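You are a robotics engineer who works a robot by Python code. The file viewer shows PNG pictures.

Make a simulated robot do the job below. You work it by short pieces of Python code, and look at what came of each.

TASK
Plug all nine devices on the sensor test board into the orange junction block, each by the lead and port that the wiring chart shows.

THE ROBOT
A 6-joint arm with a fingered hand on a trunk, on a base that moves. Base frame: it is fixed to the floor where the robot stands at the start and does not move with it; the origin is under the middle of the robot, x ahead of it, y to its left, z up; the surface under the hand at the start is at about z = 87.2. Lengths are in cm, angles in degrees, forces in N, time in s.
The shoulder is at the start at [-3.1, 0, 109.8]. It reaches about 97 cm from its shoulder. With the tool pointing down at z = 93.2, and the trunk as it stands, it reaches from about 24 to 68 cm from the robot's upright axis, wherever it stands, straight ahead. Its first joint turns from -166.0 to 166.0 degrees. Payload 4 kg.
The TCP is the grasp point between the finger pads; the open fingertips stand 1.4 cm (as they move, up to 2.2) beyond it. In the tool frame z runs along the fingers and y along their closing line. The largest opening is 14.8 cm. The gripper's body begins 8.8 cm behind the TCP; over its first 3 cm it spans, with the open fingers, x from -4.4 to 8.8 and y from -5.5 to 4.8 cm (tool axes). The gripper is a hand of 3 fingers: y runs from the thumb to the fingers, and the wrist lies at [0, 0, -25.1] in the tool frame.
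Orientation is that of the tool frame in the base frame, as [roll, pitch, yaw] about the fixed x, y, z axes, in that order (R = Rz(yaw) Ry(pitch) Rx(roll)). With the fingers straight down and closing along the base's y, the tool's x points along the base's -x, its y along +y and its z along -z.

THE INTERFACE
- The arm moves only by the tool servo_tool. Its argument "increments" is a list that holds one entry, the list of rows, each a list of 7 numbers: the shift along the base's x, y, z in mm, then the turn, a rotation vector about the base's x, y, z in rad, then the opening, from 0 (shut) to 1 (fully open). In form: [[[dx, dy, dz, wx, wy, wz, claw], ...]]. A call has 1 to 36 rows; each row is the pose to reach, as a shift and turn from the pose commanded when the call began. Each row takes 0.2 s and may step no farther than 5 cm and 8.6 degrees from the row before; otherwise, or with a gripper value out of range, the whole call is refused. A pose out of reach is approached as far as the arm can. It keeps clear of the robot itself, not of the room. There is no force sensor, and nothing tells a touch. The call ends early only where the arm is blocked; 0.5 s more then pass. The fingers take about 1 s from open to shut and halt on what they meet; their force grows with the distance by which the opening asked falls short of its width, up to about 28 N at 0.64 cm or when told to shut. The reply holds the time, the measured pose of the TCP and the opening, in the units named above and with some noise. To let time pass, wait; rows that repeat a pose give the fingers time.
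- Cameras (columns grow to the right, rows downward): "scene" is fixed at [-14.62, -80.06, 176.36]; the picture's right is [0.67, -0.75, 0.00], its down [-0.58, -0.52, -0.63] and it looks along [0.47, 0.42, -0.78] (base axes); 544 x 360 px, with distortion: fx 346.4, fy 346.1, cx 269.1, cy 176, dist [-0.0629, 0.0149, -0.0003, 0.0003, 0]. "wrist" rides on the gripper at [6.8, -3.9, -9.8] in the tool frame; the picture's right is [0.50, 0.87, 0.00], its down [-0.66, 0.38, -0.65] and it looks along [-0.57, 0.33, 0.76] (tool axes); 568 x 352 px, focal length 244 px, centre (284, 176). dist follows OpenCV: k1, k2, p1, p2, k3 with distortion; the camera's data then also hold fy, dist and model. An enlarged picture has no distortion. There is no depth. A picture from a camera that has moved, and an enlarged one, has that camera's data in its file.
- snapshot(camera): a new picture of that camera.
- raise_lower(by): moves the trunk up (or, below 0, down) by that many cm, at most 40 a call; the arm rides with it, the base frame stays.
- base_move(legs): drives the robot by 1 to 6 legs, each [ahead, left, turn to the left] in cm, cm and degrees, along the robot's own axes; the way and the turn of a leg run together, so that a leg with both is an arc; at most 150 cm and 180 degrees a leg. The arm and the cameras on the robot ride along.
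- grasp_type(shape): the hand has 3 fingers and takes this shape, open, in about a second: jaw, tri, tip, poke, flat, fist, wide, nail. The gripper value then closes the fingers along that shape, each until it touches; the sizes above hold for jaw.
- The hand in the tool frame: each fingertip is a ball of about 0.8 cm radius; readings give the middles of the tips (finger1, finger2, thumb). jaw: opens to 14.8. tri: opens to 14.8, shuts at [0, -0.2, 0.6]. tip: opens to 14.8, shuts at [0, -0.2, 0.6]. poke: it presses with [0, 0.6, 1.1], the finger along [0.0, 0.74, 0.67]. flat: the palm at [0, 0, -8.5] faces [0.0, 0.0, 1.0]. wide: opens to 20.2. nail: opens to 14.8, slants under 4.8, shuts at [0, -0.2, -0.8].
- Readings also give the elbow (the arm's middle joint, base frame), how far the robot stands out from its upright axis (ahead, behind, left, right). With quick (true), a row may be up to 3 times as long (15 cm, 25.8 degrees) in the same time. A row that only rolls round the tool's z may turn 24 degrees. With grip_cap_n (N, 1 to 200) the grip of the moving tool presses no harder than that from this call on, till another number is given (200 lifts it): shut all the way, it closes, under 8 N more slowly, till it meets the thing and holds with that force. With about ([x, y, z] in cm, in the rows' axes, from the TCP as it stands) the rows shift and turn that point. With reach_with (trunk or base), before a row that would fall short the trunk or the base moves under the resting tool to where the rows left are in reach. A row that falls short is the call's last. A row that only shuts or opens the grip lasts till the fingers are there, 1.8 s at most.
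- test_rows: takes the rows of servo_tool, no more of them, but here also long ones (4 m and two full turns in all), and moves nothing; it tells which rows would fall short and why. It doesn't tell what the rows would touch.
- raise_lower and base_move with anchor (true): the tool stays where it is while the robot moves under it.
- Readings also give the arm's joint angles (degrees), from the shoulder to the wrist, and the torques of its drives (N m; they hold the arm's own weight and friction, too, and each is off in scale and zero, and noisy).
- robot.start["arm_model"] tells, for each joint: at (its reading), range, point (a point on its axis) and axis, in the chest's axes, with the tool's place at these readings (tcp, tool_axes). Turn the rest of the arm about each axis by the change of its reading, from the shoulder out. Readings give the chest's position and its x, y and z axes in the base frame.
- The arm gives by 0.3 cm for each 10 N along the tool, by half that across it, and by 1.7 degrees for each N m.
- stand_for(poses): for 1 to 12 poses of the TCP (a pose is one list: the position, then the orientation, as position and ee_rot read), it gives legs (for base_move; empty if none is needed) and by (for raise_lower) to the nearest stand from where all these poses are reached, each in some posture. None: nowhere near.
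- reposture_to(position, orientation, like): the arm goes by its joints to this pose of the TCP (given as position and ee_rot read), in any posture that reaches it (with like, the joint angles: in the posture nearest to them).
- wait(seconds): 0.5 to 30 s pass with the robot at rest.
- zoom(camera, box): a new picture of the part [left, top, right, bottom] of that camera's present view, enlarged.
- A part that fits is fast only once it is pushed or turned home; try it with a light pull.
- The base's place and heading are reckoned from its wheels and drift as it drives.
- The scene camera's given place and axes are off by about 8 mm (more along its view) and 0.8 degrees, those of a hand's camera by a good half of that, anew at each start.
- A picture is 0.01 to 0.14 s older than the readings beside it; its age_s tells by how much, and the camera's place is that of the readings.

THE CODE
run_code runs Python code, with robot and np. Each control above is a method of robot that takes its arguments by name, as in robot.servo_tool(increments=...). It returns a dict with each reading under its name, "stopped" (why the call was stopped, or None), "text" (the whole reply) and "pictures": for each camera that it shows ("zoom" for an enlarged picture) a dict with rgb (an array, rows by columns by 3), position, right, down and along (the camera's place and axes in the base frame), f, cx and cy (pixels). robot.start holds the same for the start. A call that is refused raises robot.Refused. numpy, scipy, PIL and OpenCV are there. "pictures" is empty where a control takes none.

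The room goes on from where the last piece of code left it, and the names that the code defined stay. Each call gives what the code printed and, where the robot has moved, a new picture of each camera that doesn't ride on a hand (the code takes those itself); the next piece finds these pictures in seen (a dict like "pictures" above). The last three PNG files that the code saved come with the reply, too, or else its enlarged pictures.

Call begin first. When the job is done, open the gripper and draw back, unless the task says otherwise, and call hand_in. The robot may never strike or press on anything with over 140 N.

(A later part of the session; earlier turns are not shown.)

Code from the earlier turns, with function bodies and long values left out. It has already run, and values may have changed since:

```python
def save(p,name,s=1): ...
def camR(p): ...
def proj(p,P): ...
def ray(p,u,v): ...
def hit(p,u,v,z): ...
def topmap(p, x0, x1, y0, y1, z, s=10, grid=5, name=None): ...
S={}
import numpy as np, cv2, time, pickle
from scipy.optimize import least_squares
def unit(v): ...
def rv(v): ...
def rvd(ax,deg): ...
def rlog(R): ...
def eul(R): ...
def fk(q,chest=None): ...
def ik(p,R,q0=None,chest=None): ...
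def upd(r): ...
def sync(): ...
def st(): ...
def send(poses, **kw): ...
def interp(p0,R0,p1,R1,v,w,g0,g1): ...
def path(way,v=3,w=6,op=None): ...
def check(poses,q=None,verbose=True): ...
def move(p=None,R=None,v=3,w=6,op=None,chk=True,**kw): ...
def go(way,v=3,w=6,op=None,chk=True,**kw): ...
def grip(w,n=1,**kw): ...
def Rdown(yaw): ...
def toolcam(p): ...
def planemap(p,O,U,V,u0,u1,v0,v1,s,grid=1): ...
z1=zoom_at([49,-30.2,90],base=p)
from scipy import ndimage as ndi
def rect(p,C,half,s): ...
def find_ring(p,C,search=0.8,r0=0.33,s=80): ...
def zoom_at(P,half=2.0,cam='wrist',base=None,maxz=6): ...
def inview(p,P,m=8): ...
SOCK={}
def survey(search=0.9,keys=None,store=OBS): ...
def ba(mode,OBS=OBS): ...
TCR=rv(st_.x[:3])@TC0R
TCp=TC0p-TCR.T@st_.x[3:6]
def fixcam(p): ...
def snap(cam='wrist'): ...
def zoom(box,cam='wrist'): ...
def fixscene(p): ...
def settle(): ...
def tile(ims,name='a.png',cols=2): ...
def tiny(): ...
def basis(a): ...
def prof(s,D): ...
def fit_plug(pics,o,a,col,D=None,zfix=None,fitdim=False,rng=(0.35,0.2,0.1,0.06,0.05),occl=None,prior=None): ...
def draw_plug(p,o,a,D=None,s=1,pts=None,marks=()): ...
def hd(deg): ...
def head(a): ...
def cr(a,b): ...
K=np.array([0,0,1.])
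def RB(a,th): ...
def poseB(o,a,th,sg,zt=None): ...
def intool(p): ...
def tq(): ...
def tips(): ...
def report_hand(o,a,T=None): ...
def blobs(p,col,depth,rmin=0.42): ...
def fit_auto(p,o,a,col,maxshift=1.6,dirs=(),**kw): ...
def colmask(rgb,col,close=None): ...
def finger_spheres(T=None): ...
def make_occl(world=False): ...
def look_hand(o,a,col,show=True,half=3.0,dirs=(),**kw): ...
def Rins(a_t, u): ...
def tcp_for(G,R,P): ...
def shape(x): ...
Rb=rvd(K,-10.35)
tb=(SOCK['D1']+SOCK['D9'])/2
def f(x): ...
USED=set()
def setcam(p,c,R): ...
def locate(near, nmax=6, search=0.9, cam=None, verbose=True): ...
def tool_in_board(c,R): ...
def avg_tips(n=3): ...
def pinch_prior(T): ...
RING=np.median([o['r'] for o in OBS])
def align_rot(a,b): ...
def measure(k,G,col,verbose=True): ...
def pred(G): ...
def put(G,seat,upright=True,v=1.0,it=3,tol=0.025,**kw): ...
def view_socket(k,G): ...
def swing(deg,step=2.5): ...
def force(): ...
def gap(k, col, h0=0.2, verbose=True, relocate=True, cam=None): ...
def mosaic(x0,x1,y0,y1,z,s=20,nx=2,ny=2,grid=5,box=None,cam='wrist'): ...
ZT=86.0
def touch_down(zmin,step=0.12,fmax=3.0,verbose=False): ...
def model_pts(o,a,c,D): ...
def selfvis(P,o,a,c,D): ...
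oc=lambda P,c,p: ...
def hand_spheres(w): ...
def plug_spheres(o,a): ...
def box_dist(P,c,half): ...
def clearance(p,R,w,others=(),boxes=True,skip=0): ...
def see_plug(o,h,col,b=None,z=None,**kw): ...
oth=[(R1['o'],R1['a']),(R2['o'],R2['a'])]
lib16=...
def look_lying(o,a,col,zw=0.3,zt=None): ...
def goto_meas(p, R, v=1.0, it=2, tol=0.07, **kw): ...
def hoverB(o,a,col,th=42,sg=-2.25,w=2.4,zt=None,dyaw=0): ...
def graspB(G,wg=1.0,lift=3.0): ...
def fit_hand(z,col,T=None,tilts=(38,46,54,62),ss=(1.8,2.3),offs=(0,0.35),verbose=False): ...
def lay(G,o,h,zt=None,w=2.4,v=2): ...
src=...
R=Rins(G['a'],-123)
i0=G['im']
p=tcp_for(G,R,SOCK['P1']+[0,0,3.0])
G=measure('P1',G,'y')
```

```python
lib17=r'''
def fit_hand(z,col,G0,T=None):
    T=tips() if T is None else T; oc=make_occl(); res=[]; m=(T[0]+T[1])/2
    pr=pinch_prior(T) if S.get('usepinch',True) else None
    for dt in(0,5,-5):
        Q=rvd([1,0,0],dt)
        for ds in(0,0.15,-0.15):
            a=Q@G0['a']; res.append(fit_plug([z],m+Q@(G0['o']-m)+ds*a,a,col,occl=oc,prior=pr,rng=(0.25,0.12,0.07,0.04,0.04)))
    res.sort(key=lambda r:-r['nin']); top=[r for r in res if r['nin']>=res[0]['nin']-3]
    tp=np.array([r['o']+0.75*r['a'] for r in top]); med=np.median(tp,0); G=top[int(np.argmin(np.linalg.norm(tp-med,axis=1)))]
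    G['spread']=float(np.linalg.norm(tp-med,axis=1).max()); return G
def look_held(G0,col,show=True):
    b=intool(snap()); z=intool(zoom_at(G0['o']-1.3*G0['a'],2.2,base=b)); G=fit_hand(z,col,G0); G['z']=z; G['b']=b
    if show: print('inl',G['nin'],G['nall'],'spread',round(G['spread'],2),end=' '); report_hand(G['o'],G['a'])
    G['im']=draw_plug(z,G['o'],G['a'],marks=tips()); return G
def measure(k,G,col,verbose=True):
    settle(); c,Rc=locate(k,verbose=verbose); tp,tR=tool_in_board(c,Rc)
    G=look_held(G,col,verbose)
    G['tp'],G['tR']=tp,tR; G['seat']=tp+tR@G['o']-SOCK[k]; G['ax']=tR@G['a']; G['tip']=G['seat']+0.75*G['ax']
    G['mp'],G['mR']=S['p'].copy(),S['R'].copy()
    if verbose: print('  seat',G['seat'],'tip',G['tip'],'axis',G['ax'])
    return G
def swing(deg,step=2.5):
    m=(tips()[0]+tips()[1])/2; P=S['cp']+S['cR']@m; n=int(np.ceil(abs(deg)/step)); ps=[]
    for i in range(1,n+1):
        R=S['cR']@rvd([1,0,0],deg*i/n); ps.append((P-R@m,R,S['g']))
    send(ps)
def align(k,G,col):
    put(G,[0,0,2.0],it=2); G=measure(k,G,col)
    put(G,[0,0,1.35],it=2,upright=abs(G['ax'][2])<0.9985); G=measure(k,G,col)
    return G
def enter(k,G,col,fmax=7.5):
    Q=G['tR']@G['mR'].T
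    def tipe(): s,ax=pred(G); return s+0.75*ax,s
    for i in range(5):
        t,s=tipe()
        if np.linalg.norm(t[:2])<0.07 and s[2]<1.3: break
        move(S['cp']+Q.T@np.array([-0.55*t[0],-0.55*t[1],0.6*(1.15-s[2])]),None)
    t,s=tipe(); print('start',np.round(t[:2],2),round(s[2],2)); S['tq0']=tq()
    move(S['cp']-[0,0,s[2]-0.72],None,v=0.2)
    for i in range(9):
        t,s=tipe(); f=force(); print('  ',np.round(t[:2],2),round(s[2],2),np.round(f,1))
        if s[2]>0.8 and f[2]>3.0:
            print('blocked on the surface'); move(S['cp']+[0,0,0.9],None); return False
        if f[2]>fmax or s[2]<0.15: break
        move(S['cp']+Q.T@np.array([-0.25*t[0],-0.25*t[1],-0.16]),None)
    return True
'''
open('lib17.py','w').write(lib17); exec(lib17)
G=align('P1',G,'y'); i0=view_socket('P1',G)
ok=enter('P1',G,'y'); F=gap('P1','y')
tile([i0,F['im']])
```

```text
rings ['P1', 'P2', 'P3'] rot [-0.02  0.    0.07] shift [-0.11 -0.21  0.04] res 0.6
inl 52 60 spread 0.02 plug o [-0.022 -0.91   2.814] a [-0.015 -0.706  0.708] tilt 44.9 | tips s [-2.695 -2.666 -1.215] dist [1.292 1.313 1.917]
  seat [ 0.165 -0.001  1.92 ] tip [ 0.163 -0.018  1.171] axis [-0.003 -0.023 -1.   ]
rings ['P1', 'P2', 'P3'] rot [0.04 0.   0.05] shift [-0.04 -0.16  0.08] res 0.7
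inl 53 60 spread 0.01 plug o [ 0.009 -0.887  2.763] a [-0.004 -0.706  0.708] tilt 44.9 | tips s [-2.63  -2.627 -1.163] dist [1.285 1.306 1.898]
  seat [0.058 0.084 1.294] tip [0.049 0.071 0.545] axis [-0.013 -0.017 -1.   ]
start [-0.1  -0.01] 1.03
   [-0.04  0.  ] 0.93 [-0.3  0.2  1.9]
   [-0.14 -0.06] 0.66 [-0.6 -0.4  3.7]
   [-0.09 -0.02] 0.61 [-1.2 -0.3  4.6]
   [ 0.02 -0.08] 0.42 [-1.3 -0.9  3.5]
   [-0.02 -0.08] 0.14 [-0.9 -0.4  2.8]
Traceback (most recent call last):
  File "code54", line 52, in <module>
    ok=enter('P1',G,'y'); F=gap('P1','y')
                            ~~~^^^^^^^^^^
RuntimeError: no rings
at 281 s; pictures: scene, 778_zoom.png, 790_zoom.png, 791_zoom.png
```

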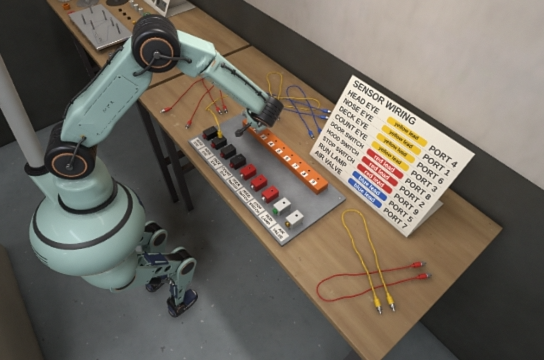

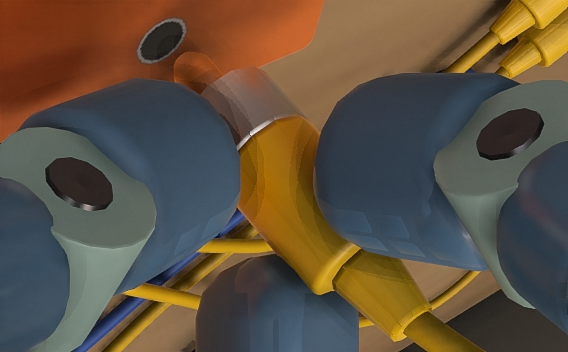

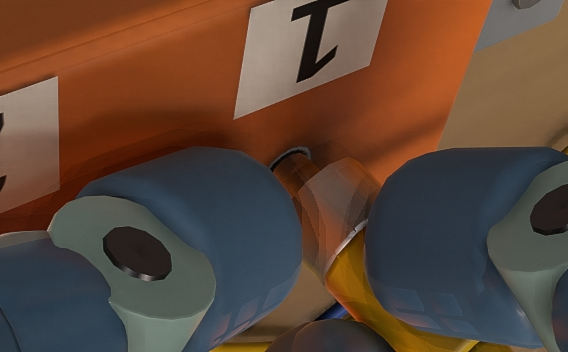

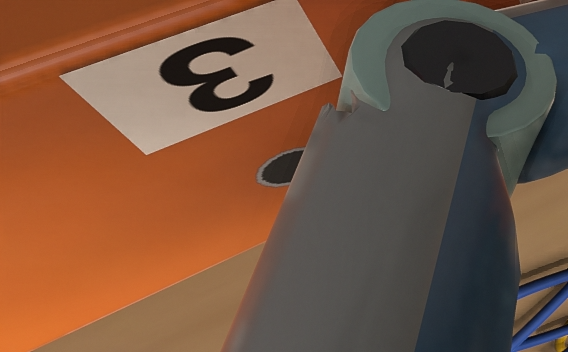

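```python
zz=fixcam(dict(z1)); c0=np.array(zz['position']); R0=camR(zz); ob=[]
for k in('P4','P5','P6'):
    d=find_ring(zz,SOCK[k],0.9); ob.append((k,(d['uv']-[zz['cx'],zz['cy']])/zz['f']))
def f(x):
    R=R0@rv(x[:3]); c=c0+x[3:]; out=[]
    for k,xy in ob: q=R@(SOCK[k]-c); out+=list((q[:2]/q[2]-xy)*q[2]/0.004)
    return np.r_[out,x[:3]/np.radians(0.2),x[3:]/0.4]
s=least_squares(f,np.zeros(6)); zz=setcam(zz,c0+s.x[3:],R0@rv(s.x[:3])); print(s.x)
def boardmap(p,C,hx,hy,s):
    us=-hx+(np.arange(int(2*hx*s))+.5)/s; vs=-hy+(np.arange(int(2*hy*s))+.5)/s
    P=np.array(C)+us[:,None,None]*Rb[:,0]+vs[None,:,None]*Rb[:,1]; uv=proj(p,P).astype(np.float32)-.5
    return cv2.remap(np.asarray(p['rgb']).astype(np.uint8),uv[...,0],uv[...,1],cv2.INTER_LINEAR),us,vs
ims=[]
for k in('P4','P5','P6'):
    im,us,vs=boardmap(zz,SOCK[k]-1.0*Rb[:,0],3.0,2.0,100); m=im[...,2].astype(float); thr=(np.percentile(m,95)+np.median(m))/2
    mm=ndi.binary_fill_holes(m>thr); lab,n=ndi.label(mm); mm=lab==np.argmax(np.bincount(lab.ravel())[1:])+1
    r=np.where(mm.sum(1)>mm.sum(1).max()/2)[0]; c=np.where(mm.sum(0)>mm.sum(0).max()/2)[0]
    print(k,us[r[0]]-1.005,us[r[-1]]-.995,vs[c[0]]-.005,vs[c[-1]]+.005); ims.append(im[::2,::2])
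tile(ims,cols=3)
```

```text
[-0.     0.     0.001  0.062  0.    -0.083]
P4 -2.95 -1.3400000000000003 -1.0 1.0
P5 -2.95 -1.3400000000000003 -1.0 1.0
P6 -2.94 -1.3400000000000003 -1.0 1.0
at 281 s; pictures: a.png
```

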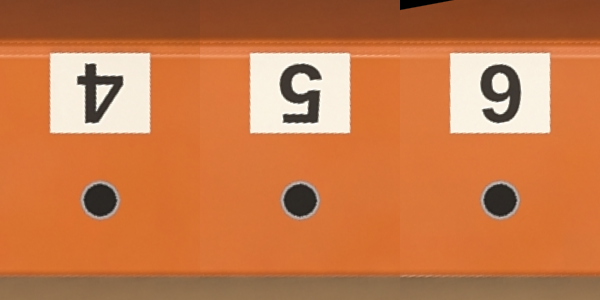

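```python
lib18=r'''
LAB={}
for i in range(1,10): LAB['P%d'%i]=(SOCK['P%d'%i]-2.145*Rb[:,0],0.805,1.0)
def label_pts(k):
    C,hx,hy=LAB[k]; X,Y=Rb[:,0],Rb[:,1]; P=[];N=[]
    for t in np.linspace(-.8,.8,7):
        for sg in(1,-1):
            P.append(C+sg*hx*X+t*hy*Y); N.append(sg*X); P.append(C+sg*hy*Y+t*hx*X); N.append(sg*Y)
    return np.array(P),np.array(N)
def label_edges(z,k,rng):
    P,N=label_pts(k); ts=np.arange(-rng-.06,rng+.061,0.005); Q=P[:,None]+ts[None,:,None]*N[:,None]; uv=proj(z,Q)-.5; H,W=z['rgb'].shape[:2]
    ok=(uv[...,0].min(1)>1)&(uv[...,0].max(1)<W-2)&(uv[...,1].min(1)>1)&(uv[...,1].max(1)<H-2)
    im=ndi.gaussian_filter(np.asarray(z['rgb']).astype(float),(.7,.7,0))
    pr=np.stack([ndi.map_coordinates(im[...,c],[uv[...,1],uv[...,0]],order=1) for c in range(3)],-1); out=[]
    for i in np.where(ok)[0]:
        v=pr[i,:,2] if k[0]=='P' else pr[i].mean(1); g=-ndi.gaussian_filter1d(v,1.5,order=1); I=np.roll(pr[i],11,0); O=np.roll(pr[i],-11,0)
        white=(I[:,2]>0.68*I[:,0])&(I[:,0]>I[:,2])&(I[:,0]>55)
        good=white&((O[:,0]>1.9*O[:,2])&(O[:,0]>1.45*O[:,1])&(O[:,0]>45) if k[0]=='P' else (O.mean(1)<0.85*I.mean(1))&(O.mean(1)>0.33*I.mean(1))&(np.ptp(O,axis=1)<0.17*O.mean(1)))
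        g=g*good; g[:12]=0; g[-12:]=0; j=g.argmax()
        if g[j]>0.5: out.append((P[i],N[i],(uv[i,j]+.5-[z['cx'],z['cy']])/z['f']))
    return out
def locate(near,nmax=4,search=0.8,verbose=True,nlab=3):
    b=snap(); c0=S['brot']@(np.array(b['position'])-tb)+tb+S['boff']; R0=camR(b)@S['brot'].T
    b=setcam(b,c0,R0); oc=make_occl(); zs=[]; ob=[]
    hid=lambda P: oc((TCp+TCR.T@(R0@(P-c0)))[None],TCp,None)[0]
    order=sorted(SOCK,key=lambda k:np.linalg.norm(SOCK[k]-SOCK[near]))
    ks=[k for k in order if k not in USED and inview(b,SOCK[k],8) and not hid(SOCK[k])]
    ks=[k for k in ks if k[0]==near[0]][:3]+[k for k in ks if k[0]!=near[0]][:2]
    def getz(P,half,m):
        z=next((z for z in zs if inview(z,P,m)),None)
        if z is None: z=zoom_at(P,half,base=b); zs.append(setcam(z,c0,R0)); z=zs[-1]
        return z
    for k in ks:
        if len(ob)>=nmax: break
        z=getz(SOCK[k],2.6,40); d=find_ring(z,SOCK[k],search)
        if d and d['inl']>0.7 and d['score']>1.0 and 0.3<d['r']<0.35: ob.append((k,(d['uv']-[z['cx'],z['cy']])/z['f'],d['r'],np.linalg.norm(d['P']-c0),d['inl']))
    ls=[k for k in order if k in LAB and inview(b,LAB[k][0],5) and not hid(LAB[k][0])]
    ls=[k for k in ls if k[0]==near[0]][:nlab]+[k for k in ls if k[0]!=near[0]][:2]
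    LZ=[(k,getz(LAB[k][0],3.0 if k[0]=='P' else 3.8,70)) for k in ls]
    x=np.zeros(6); E=[]
    def f(x):
        R=R0@rv(x[:3]); c=c0+x[3:]; out=[]
        for k,xy,r,dist,inl in ob:
            q=R@(SOCK[k]-c); out+=list((q[:2]/q[2]-xy)*q[2]/0.005); out.append((np.linalg.norm(q)*r/dist/RING-1)/0.012)
        if len(E):
            d=np.c_[E[:,6:8],np.ones(len(E))]@R; X=c+d*((E[:,2]-c[2])/d[:,2])[:,None]
            out+=list(((X-E[:,:3])*E[:,3:6]).sum(1)*np.abs(d[:,2])/np.linalg.norm(d,axis=1)/0.02)
        return np.r_[out,x[:3]/np.radians(0.25),x[3:]/0.4]
    if ob: x=least_squares(f,x,loss='soft_l1',f_scale=2).x
    for rng in((0.3,0.1) if ob else (0.5,0.2,0.08)):
        E=np.array([np.r_[P,N,xy] for k,z in LZ for P,N,xy in label_edges(setcam(z,c0+x[3:],R0@rv(x[:3])),k,rng)])
        if not ob and len(E)<10: raise RuntimeError('no landmarks')
        s=least_squares(f,x,loss='soft_l1',f_scale=1.5); x=s.x
    R=R0@rv(x[:3]); c=c0+x[3:]
    if verbose: print('rings',[o[0] for o in ob],'labels',ls,len(E),'rot',np.round(np.degrees(x[:3]),2),'shift',np.round(x[3:],2),'res',round(float(np.sqrt((s.fun[:-6]**2).mean())),1))
    S['loc']=(c,R); S['locb']=setcam(b,c,R); S['locx']=x
    return c,R
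'''
open('lib18.py','w').write(lib18); exec(lib18)
S['brot']=np.eye(3); S['boff']=np.zeros(3)
F=gap('P1','y'); tile([F['im'],F['z']]); print(S['r']['grip_width'],tips().ravel())
```

```text
rings [] labels ['P1', 'P2', 'P3'] 69 rot [0.03 0.1  0.03] shift [-0.09 -0.1   0.09] res 0.1
gap P1 [0.02 0.02 0.62] axis [-0.02 -0.02 -1.  ] inl 17 27 [np.float64(0.24), np.float64(0.24), np.float64(0.62)] pinch s -2.1
1.18 [ 1.14  0.55  0.54 -1.06  0.64  0.48 -0.01 -1.41  0.6 ]
at 281 s; pictures: a.png
```

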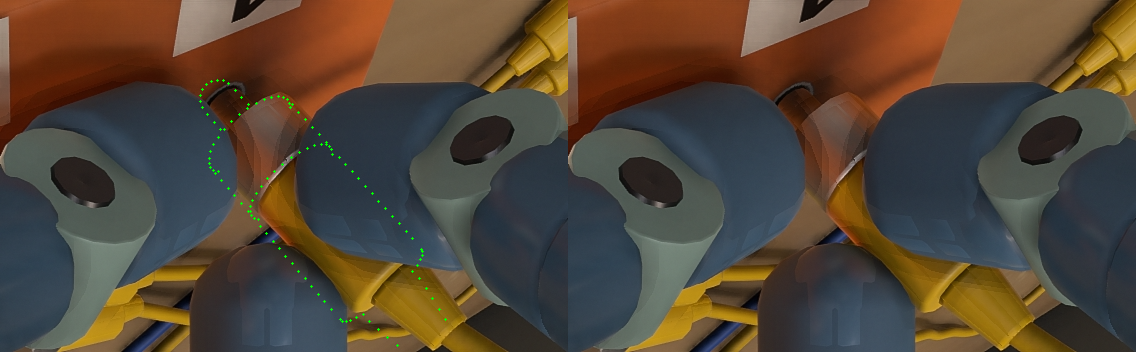

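```python
move(S['cp']+[0,0,3],None,v=0.5); settle()
G=look_held(dict(o=F['ot'],a=F['at']),'y'); i0=G['im']; print(tips().ravel())
assert G['nin']>30
R=S['cR']; go([(tcp_for(G,R,[48,-4,95]),R),(tcp_for(G,R,[43,1,94]),R)],2,5); settle()
G=look_held(G,'y'); tile([i0,G['im']])
```

```text
inl 35 43 spread 0.0 plug o [ 0.153 -0.685  1.988] a [ 0.101 -0.921  0.377] tilt 67.9 | tips s [-1.717 -1.935  0.128] dist [1.389 1.41  1.569]
[ 1.14  0.72  0.6  -1.21  0.69  0.58 -0.01 -1.41  0.6 ]
inl 21 25 spread 0.08 plug o [ 0.228 -0.951  1.699] a [ 0.154 -0.988  0.024] tilt 88.6 | tips s [-1.536 -1.87   0.39 ] dist [1.572 1.586 1.15 ]
at 286 s; pictures: scene, a.png
```

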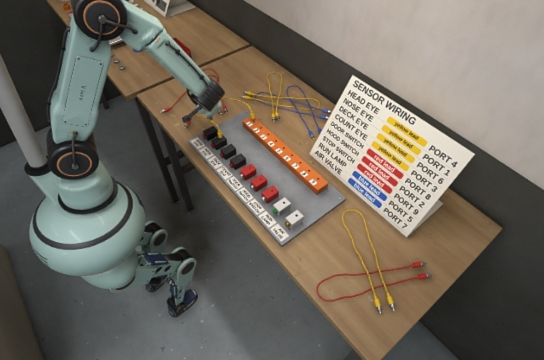

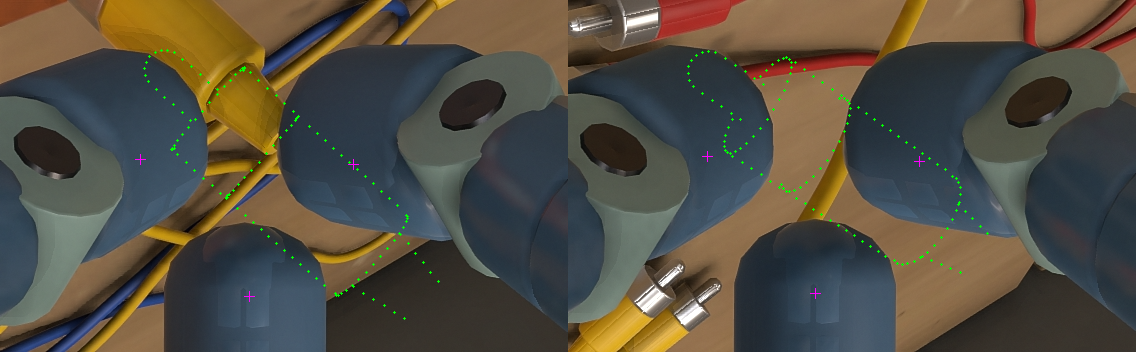

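```python
tile([zoom_at(SOCK['P1']+[0,2,2],7,'scene'),snap(),zoom_at([45,-3,88],22,'scene')])
```

```text
at 286 s; pictures: a.png
```

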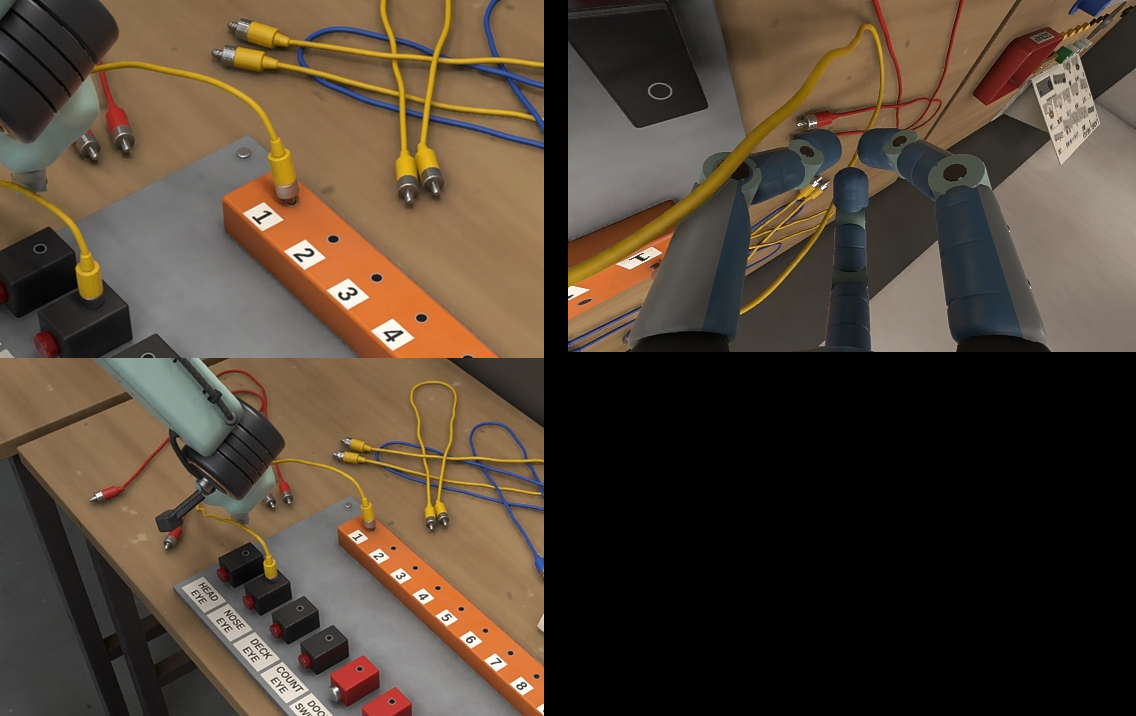

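```python
move(S['cp']+[0,0,12],None,v=2)
move(SOCK['P1']+[0,0,13],Rdown(85),op=7); settle(); st()
def gap(k,col,verbose=True,relocate=True,hs=(0,0.2,0.4,0.6)):
    if relocate: c,Rc=locate(k,verbose=verbose)
    b=S['locb']; c,Rc=S['loc']; z=setcam(zoom_at(SOCK[k]+[0,0,1.7],2.4,base=b),c,Rc); tp,tR=tool_in_board(c,Rc)
    oc0=make_occl(); oc=lambda P,cc,p: oc0((P-tp)@tR,TCp,p)|(P[:,2]<SOCK[k][2]-.02)
    def pr(o,a):
        x=o+a*((SOCK[k][2]-0.15-o[2])/a[2])-SOCK[k]; return [x[0]*2,x[1]*2,a[0]*.15,a[1]*.15]
    rs=[fit_plug([z],SOCK[k]+[0,0,h],-K,col,occl=oc,prior=pr,rng=(0.3,0.2,0.1,0.06,0.04,0.04)) for h in hs]
    F=max(rs,key=lambda r:r['nin']); F['im']=draw_plug(z,F['o'],F['a']); F['z']=z; F['gap']=F['o'][2]-SOCK[k][2]
    F['ot']=tR.T@(F['o']-tp); F['at']=tR.T@F['a']; F['tp']=tp; F['tR']=tR
    if verbose: print('gap',k,np.round(F['o']-SOCK[k],2),'axis',np.round(F['a'],2),'inl',F['nin'],F['nall'],[round(float(r['o'][2]-SOCK[k][2]),2) for r in rs])
    return F
F=gap('P1','y'); tile([F['im'],S['locb']])
```

```text
p [52.09, -13.78, 102.99] rot [180.0, 0.4, 175.1] w 6.97 q [15.0, 24.7, 0.0, 81.3, 2.6, 65.2, -101.0] t 290.1 stop None
rings ['P2', 'P3'] labels ['P1', 'P2'] 56 rot [-0.02  0.04  0.01] shift [-0.06 -0.11  0.05] res 0.2
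gap P1 [-0.94 -0.27  3.73] axis [ 0.23  0.07 -0.97] inl 43 48 [3.73, 3.42, 3.5, 3.71]
at 290 s; pictures: scene, a.png
```

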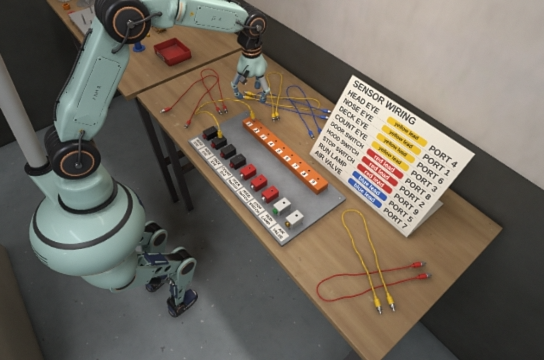

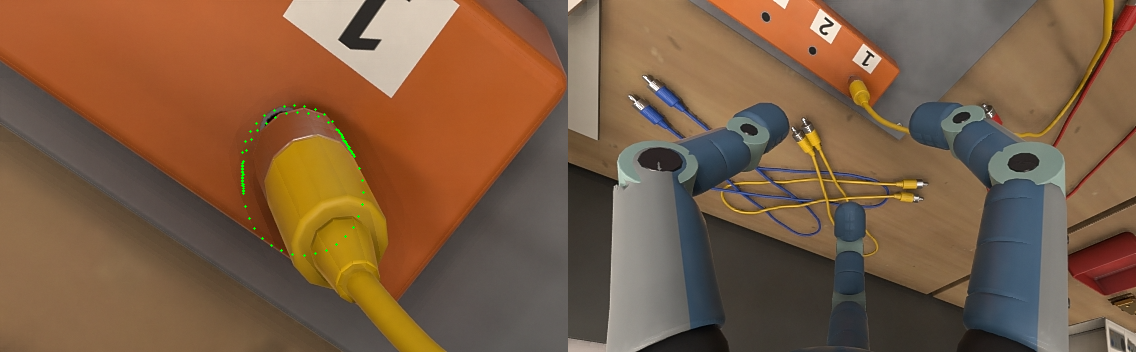

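```python
lib19=r'''
def gap(k,col,verbose=True,relocate=True,hs=(0,0.3,0.6)):
    if relocate: c,Rc=locate(k,verbose=verbose)
    b=S['locb']; c,Rc=S['loc']; z=setcam(zoom_at(SOCK[k]+[0,0,1.7],2.5,base=b),c,Rc); tp,tR=tool_in_board(c,Rc)
    oc0=make_occl(); oc=lambda P,cc,p: oc0((P-tp)@tR,TCp,p)|(P[:,2]<SOCK[k][2]-.02)
    def pr(o,a):
        x=o+a*((SOCK[k][2]-0.15-o[2])/a[2])-SOCK[k]; h=o[2]-SOCK[k][2]; return [x[0]*2,x[1]*2,a[0]*.15,a[1]*.15,max(0,h-0.9)*2]
    st_=[(h,-K) for h in hs]; ctr=SOCK[k]+[0,0,2.3]; dep=(ctr-c)@Rc[2]
    B=sorted(blobs(z,col,dep),key=lambda b:np.linalg.norm(b[0]-proj(z,ctr)))
    if B:
        d=ray(z,*B[0][0])
        for h in hs:
            P=c+d*(SOCK[k][2]+h+2.1-c[2])/d[2]; a=unit(SOCK[k]-P)
            if 0.06<np.hypot(a[0],a[1])<0.5: st_.append((h,a))
    rs=[fit_plug([z],SOCK[k]-h*a,a,col,occl=oc,prior=pr,rng=(0.25,0.15,0.08,0.05,0.04)) for h,a in st_]
    F=max(rs,key=lambda r:r['nin']); F['im']=draw_plug(z,F['o'],F['a']); F['z']=z; F['gap']=F['o'][2]-SOCK[k][2]
    F['ot']=tR.T@(F['o']-tp); F['at']=tR.T@F['a']; F['tp']=tp; F['tR']=tR; F['mp']=S['p'].copy(); F['mR']=S['R'].copy()
    if verbose: print('gap',k,np.round(F['o']-SOCK[k],2),'axis',np.round(F['a'],2),'inl',F['nin'],F['nall'],[(round(float(r['o'][2]-SOCK[k][2]),2),r['nin']) for r in rs])
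    return F
def to_arm(F,P):
    # board point -> coordinates of the arm's readings near the pose at which F was measured
    return F['mp']+F['mR']@(F['tR'].T@(np.array(P)-F['tp']))
'''
open('lib19.py','w').write(lib19); exec(lib19)
F=gap('P1','y'); i0=F['im']
P=to_arm(F,F['o']-2.0*F['a']); print(P)
move(P+[0,0,4.5],None,op=4.5,v=2); move(P+[0,0,0.7],None,v=1); settle()
F=gap('P1','y'); print(F['ot']-2*F['at']); tile([i0,F['im'],S['locb']])
```

```text
rings ['P2', 'P3'] labels ['P1', 'P2'] 56 rot [-0.02  0.04  0.01] shift [-0.06 -0.1   0.05] res 0.2
gap P1 [-0.05  0.22  0.9 ] axis [ 0.05 -0.2  -0.98] inl 79 85 [(0.9, 20), (0.9, 21), (0.9, 17), (0.9, 77), (0.9, 77), (0.9, 79)]
[ 51.849 -13.197  93.013]
rings ['P2', 'P3'] labels ['P1', 'P2'] 56 rot [-0.04  0.07  0.08] shift [-0.05 -0.04  0.1 ] res 0.2
gap P1 [-0.01  0.21  0.6 ] axis [-0.   -0.25 -0.97] inl 83 90 [(0.89, 35), (0.8, 20), (0.72, 19), (0.61, 82), (0.6, 83), (0.6, 82)]
[-0.093  0.068  0.963]
at 293 s; pictures: scene, a.png
```

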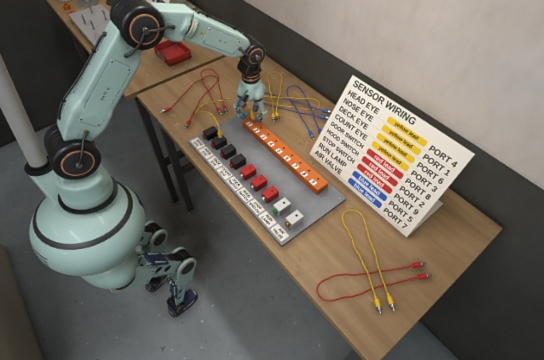

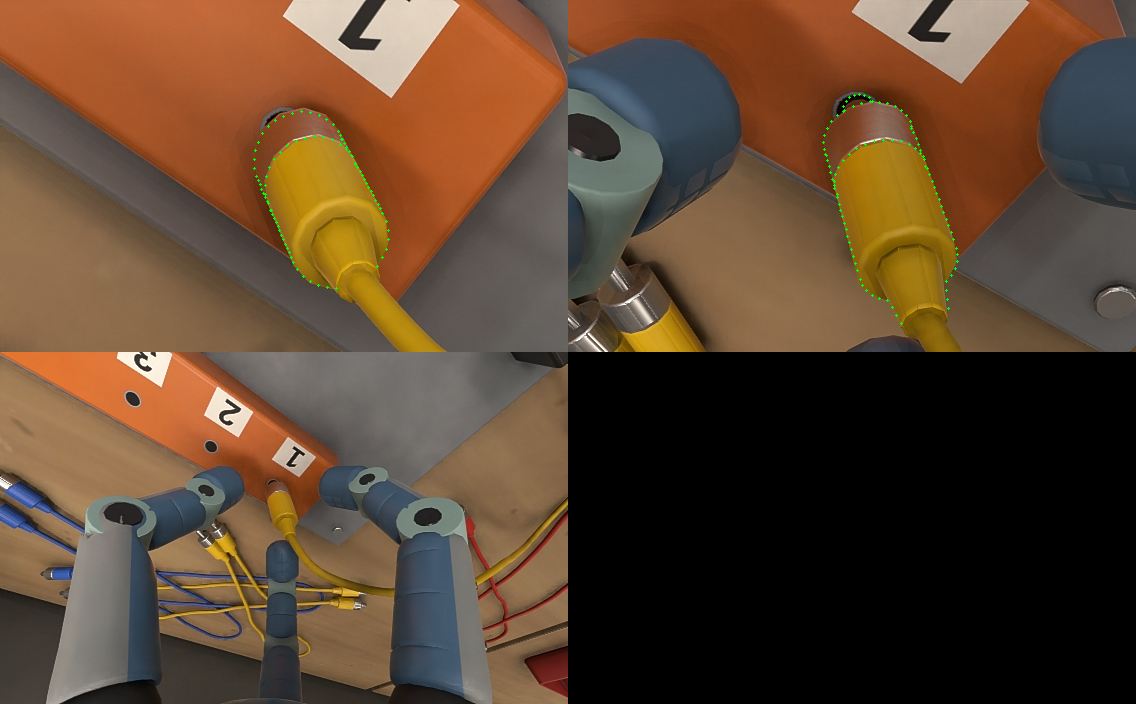

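```python
lib20=r'''
def press(k,col,F,fmax=17,pull=True):
    body=F['o']-2.0*F['a']; P=to_arm(F,body+[0,0,0.6]); goto_meas(P,S['cR'],v=0.5,it=1)
    grip(1.4,2,grip_cap_n=200)
    P2=to_arm(F,[SOCK[k][0],SOCK[k][1],body[2]+0.6]); goto_meas(P2,S['cR'],v=0.25,it=1)
    S['tq0']=tq(); grip(0,2,grip_cap_n=22); z0=S['p'][2]; print('grip',S['r']['grip_width'],tips().ravel(),np.round(force(),1)); log=[]
    for i in range(12):
        f=force(); e=P2-S['p']
        move(S['cp']+np.array([np.clip(0.015*f[0],-.05,.05),np.clip(0.015*f[1],-.05,.05),-0.25 if f[2]<10 else -0.15]),None); f=force(); log.append((round(float(z0-S['p'][2]),2),round(float(f[2]),1)))
        if f[2]>fmax: break
    print('press',log,np.round(f,1)); zb=S['p'][2]
    if pull:
        log=[]
        for i in range(12):
            f=force(); move(S['cp']+[0,0,0.22 if f[2]>5 else 0.08],None); f=force(); log.append((round(float(S['p'][2]-zb),2),round(float(f[2]),1)))
            if f[2]<-3.5 or S['p'][2]-zb>0.6: break
        print('pull',log)
        move(S['cp']-[0,0,0.3],None)
    else: move(S['cp']+[0,0,0.5],None)
    grip(3.6,2,grip_cap_n=200); settle()
    return gap(k,col,hs=(0,0.25))
'''
open('lib20.py','w').write(lib20); exec(lib20)
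F=press('P1','y',F); tile([F['im'],F['z']])
```

```text
grip 0.95 [ 1.26  0.6   0.44 -1.17  0.58  0.5  -0.03 -0.78  0.46] [ 0.  -0.9 -1.3]
press [(0.0, 1.6), (0.14, 5.7), (0.19, 8.6), (0.25, 12.6), (0.29, 13.8), (0.42, 16.2), (0.59, 17.8)] [ 1.4 -2.6 17.8]
pull [(0.02, 13.8), (0.05, 9.7), (0.17, 5.9), (0.19, 1.1), (0.21, -1.2), (0.21, 0.1), (0.23, -1.9), (0.54, -0.9), (0.48, 0.3), (0.49, -0.9), (0.65, -1.3)]
rings ['P2', 'P3'] labels ['P1', 'P2', 'P3'] 67 rot [0.04 0.04 0.04] shift [-0.08 -0.04  0.05] res 0.2
gap P1 [0.03 0.28 0.6 ] axis [-0.03 -0.35 -0.94] inl 84 93 [(-0.27, 9), (0.9, 36), (0.47, 55), (0.6, 84)]
at 310 s; pictures: scene, a.png
```

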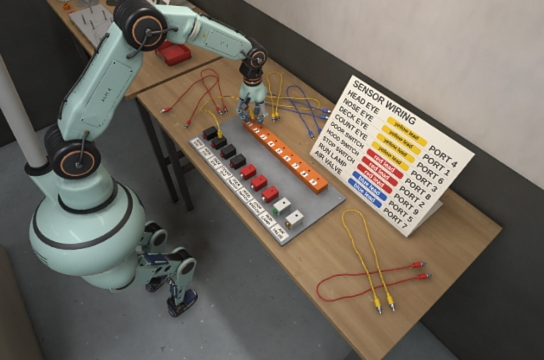

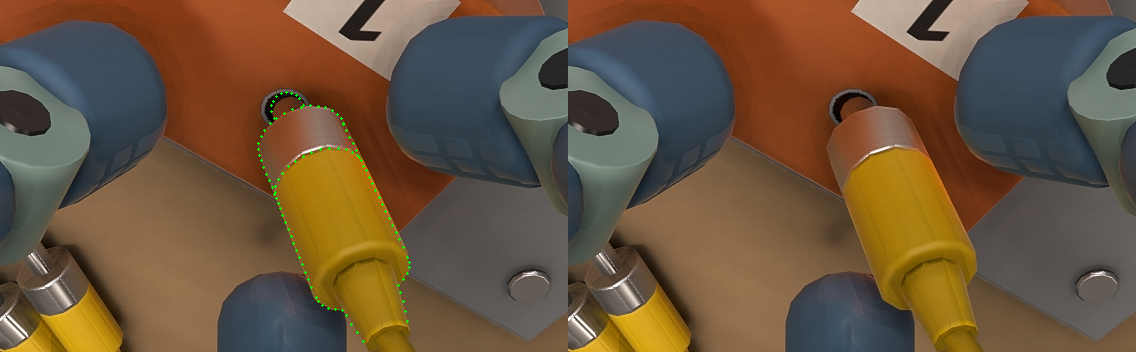

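```python
def arm_dir(F,v): return F['mR']@(F['tR'].T@np.array(v))
a=arm_dir(F,F['a']); R=align_rot(S['cR'][:,2],a)@S['cR']; P=to_arm(F,F['o']-2.0*F['a'])-0.6*a
goto_meas(P,R,v=0.5,it=2,w=4); settle()
F=gap('P1','y',hs=(0.4,0.6)); i0=F['im']; print('in tool',F['ot']-2*F['at'],F['at'])
e=(F['ot']-2*F['at']-[0,0,0.6]); goto_meas(S['p']+S['R']@e,S['cR'],v=0.5,it=1)
grip(1.5,2); grip(0,2,grip_cap_n=15); print(S['r']['grip_width'],tips().ravel())
S['usepinch']=False
G=look_hand(np.array([0,0,2.6]),K,'y',half=2.2); tile([i0,G['im']])
```

```text
rings ['P2', 'P3'] labels ['P1', 'P2', 'P3'] 69 rot [-0.05  0.06  0.16] shift [-0.05 -0.03  0.04] res 0.2
gap P1 [0.01 0.27 0.66] axis [-0.01 -0.32 -0.95] inl 77 87 [(0.8, 17), (0.72, 18), (0.66, 76), (0.66, 77)]
in tool [ 0.069 -0.094  0.683] [-0.023  0.03   0.999]
1.51 [ 1.15  0.61  0.37 -1.04  0.48  0.37  0.05 -1.07  0.42]
inl 30 32 plug o [-0.152  0.129  2.792] a [-0.024  0.022  0.999] tilt 1.9 | tips s [-2.441 -2.392 -2.402] dist [1.355 1.028 1.155]
at 316 s; pictures: scene, a.png
```

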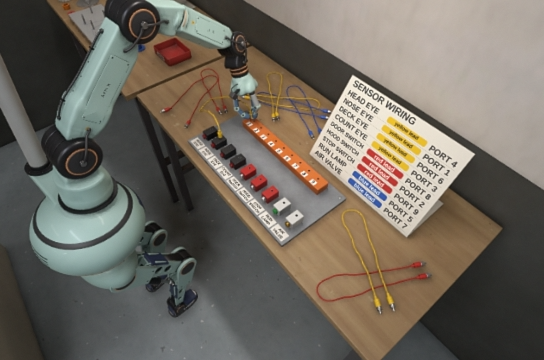

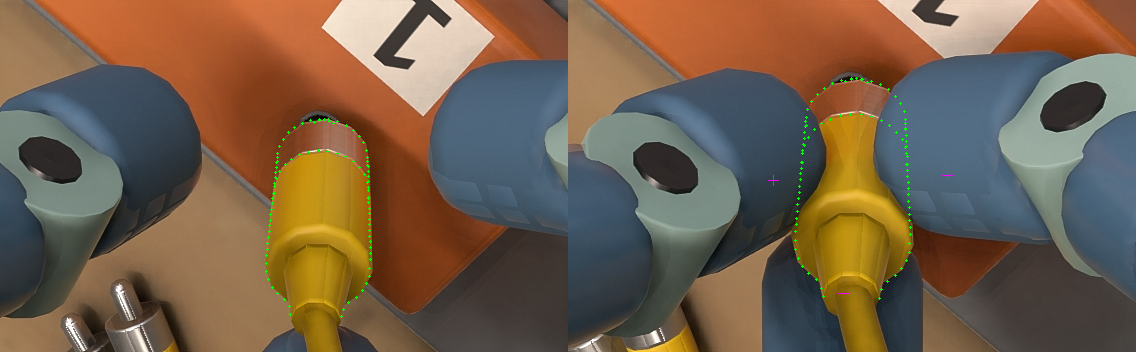

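```python
def turn_about(pt,R1,step=2.0):
    P=S['cp']+S['cR']@pt; d=rlog(R1@S['cR'].T); n=max(1,int(np.ceil(np.degrees(np.linalg.norm(d))/step))); ps=[]
    for i in range(1,n+1): R=rv(d*i/n)@S['cR']; ps.append((P-R@pt,R,S['g']))
    send(ps)
turn_about(np.array([0,0,3.35]),align_rot(S['cR'][:,2],-K)@S['cR']); settle()
c,Rc=locate('P1'); tp,tR=tool_in_board(c,Rc); T=tips(); ctr=T.mean(0); print('centre',tp+tR@ctr-SOCK['P1'],tR[:,2],T.ravel())
F=gap('P1','y',relocate=False,hs=(0.4,0.6)); tile([F['im'],F['z']])
```

```text
rings ['P2', 'P3'] labels ['P1', 'P2', 'P3'] 72 rot [0.03 0.05 0.02] shift [-0.09  0.    0.1 ] res 0.3
centre [-0.155  0.012  2.971] [ 0.005 -0.003 -1.   ] [ 1.15  0.61  0.37 -1.04  0.48  0.37  0.05 -1.07  0.42]
gap P1 [-0.02  0.01  0.68] axis [ 0.03 -0.01 -1.  ] inl 27 28 [(0.68, 27), (0.69, 27), (0.69, 27), (0.69, 27)]
at 319 s; pictures: scene, a.png
```

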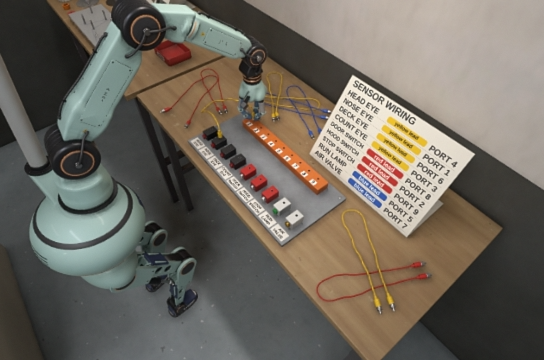

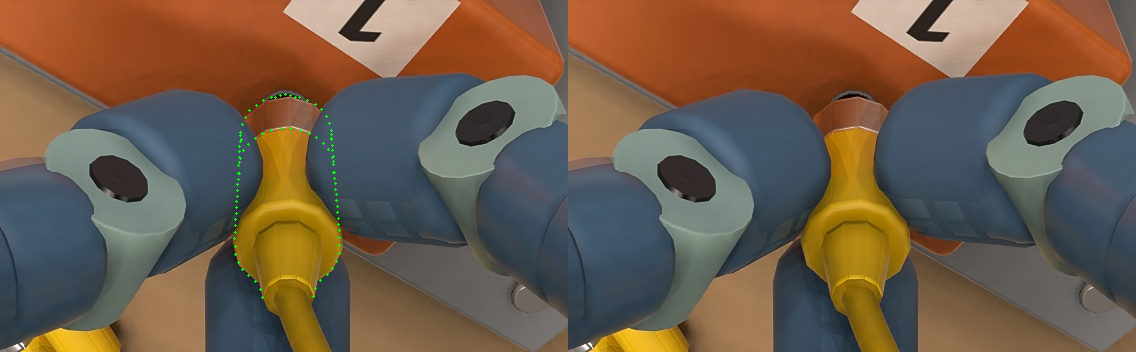

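```python
move(S['cp']+[0.08,0,0],None); S['tq0']=tq(); p0=S['p'].copy()
for i in range(12):
    f=force()
    move(S['cp']+np.array([0,0,-0.18]),None); f=force(); print(np.round(S['p']-p0,2),np.round(f,1),tips().ravel())
    if f[2]>19: break
F=gap('P1','y',hs=(0,0.3,0.6)); tile([F['im'],F['z']])
```

```text
[ 0.11 -0.1  -0.02] [-0.6  0.6  1.8] [ 1.15  0.61  0.37 -0.94  0.63  0.37  0.05 -1.07  0.42]
[ 0.08 -0.08 -0.13] [-0.1  0.4  2.1] [ 1.15  0.61  0.37 -0.94  0.63  0.37  0.05 -1.07  0.42]
[ 0.04 -0.1  -0.32] [-0.7  1.   4.7] [ 1.15  0.61  0.37 -0.94  0.63  0.37  0.05 -1.07  0.42]
[ 0.01 -0.09 -0.37] [-0.2  0.7  5.2] [ 1.15  0.61  0.37 -0.94  0.63  0.37  0.05 -1.07  0.42]
[ 0.1  -0.1  -0.41] [-0.3  1.   7.1] [ 1.15  0.61  0.37 -0.94  0.63  0.37  0.05 -1.07  0.42]
[ 0.02 -0.19 -0.47] [-0.5  0.8 10.5] [ 1.15  0.61  0.37 -0.94  0.63  0.37  0.05 -1.07  0.42]
[ 0.14 -0.12 -0.67] [0.  0.9 8.8] [ 1.11  0.62  0.41 -0.94  0.63  0.37  0.05 -1.07  0.42]
[-0.01 -0.04 -0.95] [ 1.5 -0.   9.7] [ 1.13  0.62  0.43 -0.94  0.63  0.37  0.05 -1.07  0.42]
[ 0.02 -0.02 -0.98] [ 1.7 -0.8 12.1] [ 1.13  0.62  0.43 -0.94  0.63  0.37  0.05 -1.07  0.42]
[ 0.03 -0.01 -1.  ] [ 1.3 -0.9 15.2] [ 1.13  0.62  0.43 -0.94  0.63  0.37  0.05 -1.07  0.42]
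[ 0.04 -0.04 -1.  ] [ 3.3  0.  16.9] [ 1.13  0.62  0.43 -0.94  0.63  0.37  0.05 -1.07  0.42]
[ 0.08 -0.06 -1.05] [ 3.4  1.9 21.4] [ 1.13  0.62  0.43 -0.94  0.63  0.37  0.05 -1.07  0.42]
rings ['P2', 'P3'] labels ['P1', 'P2', 'P3'] 67 rot [-0.01  0.03  0.13] shift [ 0.   -0.01  0.07] res 0.2
gap P1 [-0.01 -0.    0.07] axis [ 0.05  0.02 -1.  ] inl 27 27 [(0.08, 26), (0.06, 26), (0.82, 22), (0.06, 26), (0.07, 27)]
at 325 s; pictures: scene, a.png
```

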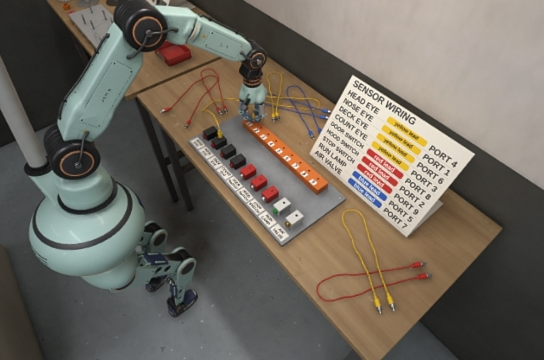

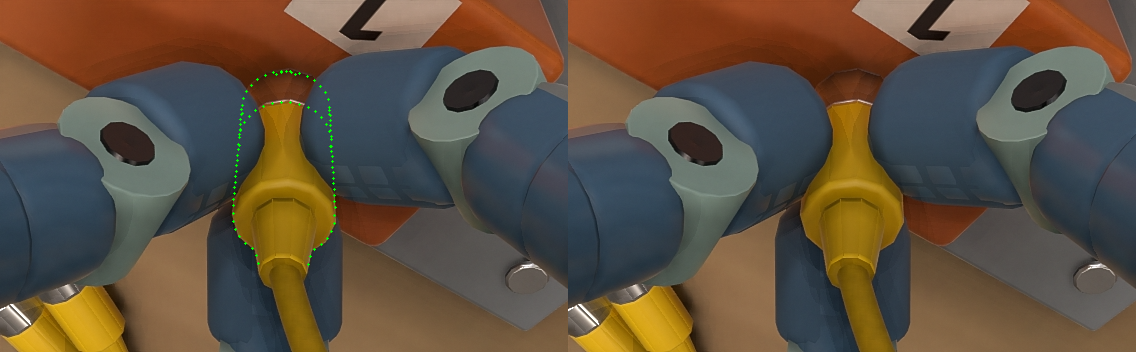

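```python
lib21=r'''
def arm_dir(F,v): return F['mR']@(F['tR'].T@np.array(v))
def turn_about(pt,R1,step=2.0):
    P=S['cp']+S['cR']@pt; d=rlog(R1@S['cR'].T); n=max(1,int(np.ceil(np.degrees(np.linalg.norm(d))/step))); ps=[]
    for i in range(1,n+1): R=rv(d*i/n)@S['cR']; ps.append((P-R@pt,R,S['g']))
    send(ps)
def pulltest():
    zb=S['p'][2]; log=[]; ok=False
    for i in range(14):
        f=force(); move(S['cp']+[0,0,0.25 if f[2]>6 else 0.1],None); f=force(); log.append((round(float(S['p'][2]-zb),2),round(float(f[2]),1)))
        if f[2]<-3.8: ok=True; break
        if S['p'][2]-zb>0.6: break
    print('pull',ok,log); move(S['cp']-[0,0,0.5],None); print('  back',np.round(force(),1),round(S['p'][2]-zb,2)); return ok
'''
open('lib21.py','w').write(lib21); exec(lib21)
pulltest(); grip(3.6,2,grip_cap_n=200); settle(); F=gap('P1','y',hs=(0,0.3)); tile([F['im'],F['z']])
```

```text
pull True [(0.11, 17.3), (0.14, 11.7), (0.24, 7.4), (0.15, 3.1), (0.15, 3.2), (0.19, -1.0), (0.19, 0.1), (0.23, -3.7), (0.26, -5.2)]
  back [ 3.1 -0.1  2.9] 0.19
rings ['P2', 'P3'] labels ['P1', 'P2', 'P3'] 66 rot [ 0.01  0.03 -0.02] shift [-0.05 -0.05  0.14] res 0.2
gap P1 [-0.01 -0.    0.05] axis [ 0.05  0.   -1.  ] inl 81 88 [(0.05, 81), (0.05, 81), (0.05, 81), (0.05, 80)]
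at 331 s; pictures: scene, a.png
```

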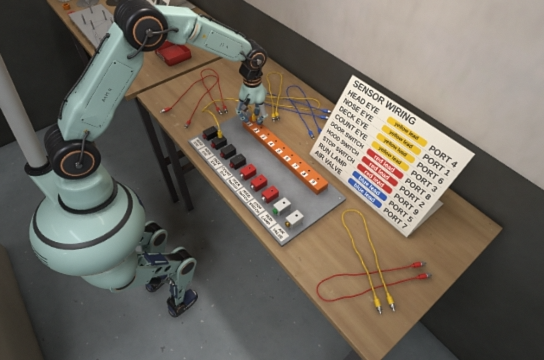

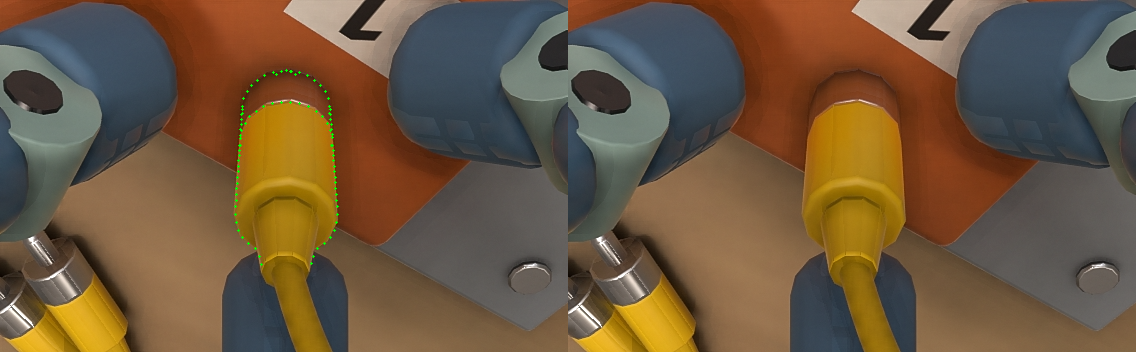

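```python
USED.add('P1')
move(S['cp']+[0,0,13],None,v=1.5,op=5)
move([31,-28,106],Rdown(50),op=14.8); settle(); c,Rc=locate('D5',nmax=5); bA=S['locb']; zA=setcam(zoom_at(tb-7*Rb[:,0]-[0,0,3],5,base=bA),c,Rc)
move([31,-28,106],Rdown(-100),w=8); settle(); c,Rc=locate('D5',nmax=5); bB=S['locb']; zB=setcam(zoom_at(tb-7*Rb[:,0]-[0,0,3],5,base=bB),c,Rc)
ims=[]
for zz in(zA,zB):
    for h in(-2.87,):
        im,us,vs=boardmap(zz,tb-7*Rb[:,0]+[0,0,h],3.5,4.0,100); m=im.mean(-1); thr=(np.percentile(m,90)+np.percentile(m,25))/2
        mm=ndi.binary_fill_holes(m>thr); lab,n=ndi.label(mm); mm=lab==lab[350,400]
        r=np.where(mm.sum(1)>mm.sum(1).max()/2)[0]; c_=np.where(mm.sum(0)>mm.sum(0).max()/2)[0]
        print((zz['position']-tb)@Rb,us[r[0]]-7.005,us[r[-1]]-6.995,vs[c_[0]]-.005,vs[c_[-1]]+.005); ims.append(im[::2,::2])
tile(ims+[zoom([150,55,300,165],'scene')],cols=3)
```

```text
rings ['D5', 'D4', 'D6', 'P5', 'P4'] labels ['P5', 'P4'] 56 rot [-0.02 -0.04  0.08] shift [ 0.11  0.08 -0.05] res 0.2
rings ['D5', 'D6', 'D7'] labels [] 0 rot [-0.01  0.01  0.04] shift [ 0.03 -0.08 -0.04] res 0.2
[-11.649  -0.805  25.534] -8.41 -4.79 -2.59 4.0
[ 3.362  2.888 25.493] -7.72 -4.75 -2.58 2.58
at 340 s; pictures: scene, a.png
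```

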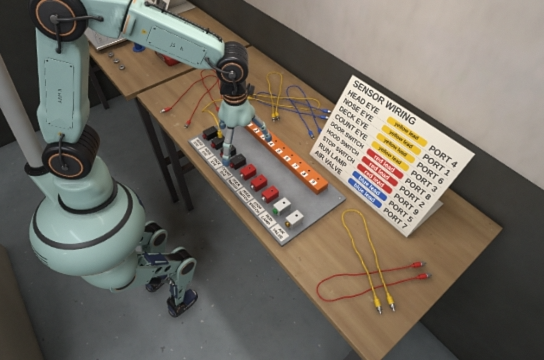

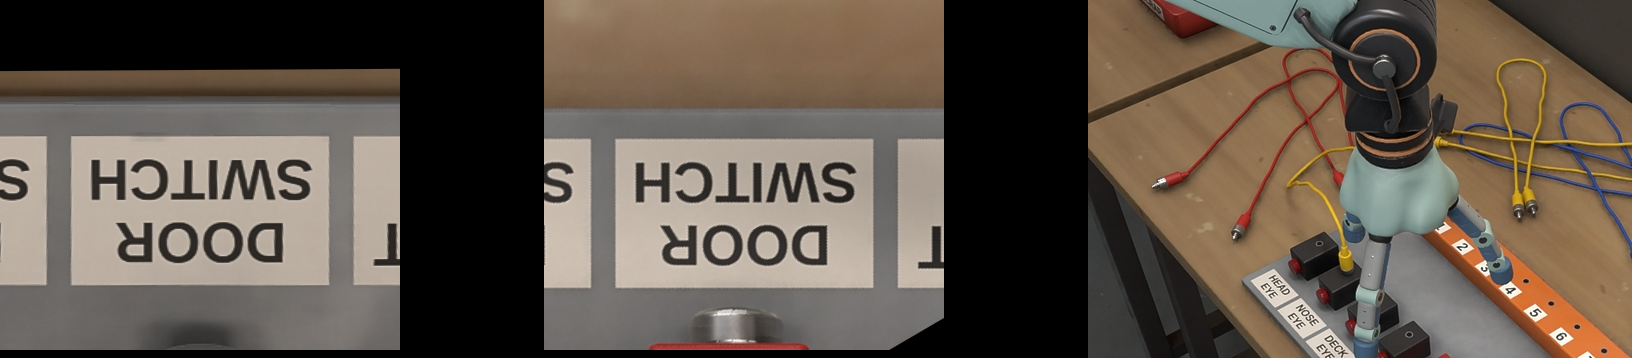

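```python
for i in range(1,10): LAB['D%d'%i]=(SOCK['D%d'%i]-6.27*Rb[:,0]-[0,0,2.96],1.5,2.59)
BOXES=[([5.3,0,-3.55],[13.7,26.8,0.6])]+[([13.38,0,-1.5],[2.35,19.7,1.5])]+[([-0.9,-(i-4)*5.673,-1.5],[2.4,1.45,1.5]) for i in range(9)]
go([([36,-20,114],Rdown(-20)),([44,-12,118],rvd([0,1,0],10)@Rdown(60))],w=8); settle(); st()
mosaic(40,86,-42,16,86.5,s=20,nx=3,ny=2).save('a.png')
save(zoom([150,55,350,175],'scene'),'b.png',2)
```

```text
p [44.03, -11.97, 118.05] rot [-174.9, -8.8, 149.6] w 14.7 q [14.7, 14.4, 0.0, 73.3, -0.3, 93.5, -74.7] t 345.6 stop None
at 346 s; pictures: scene, a.png, b.png
```

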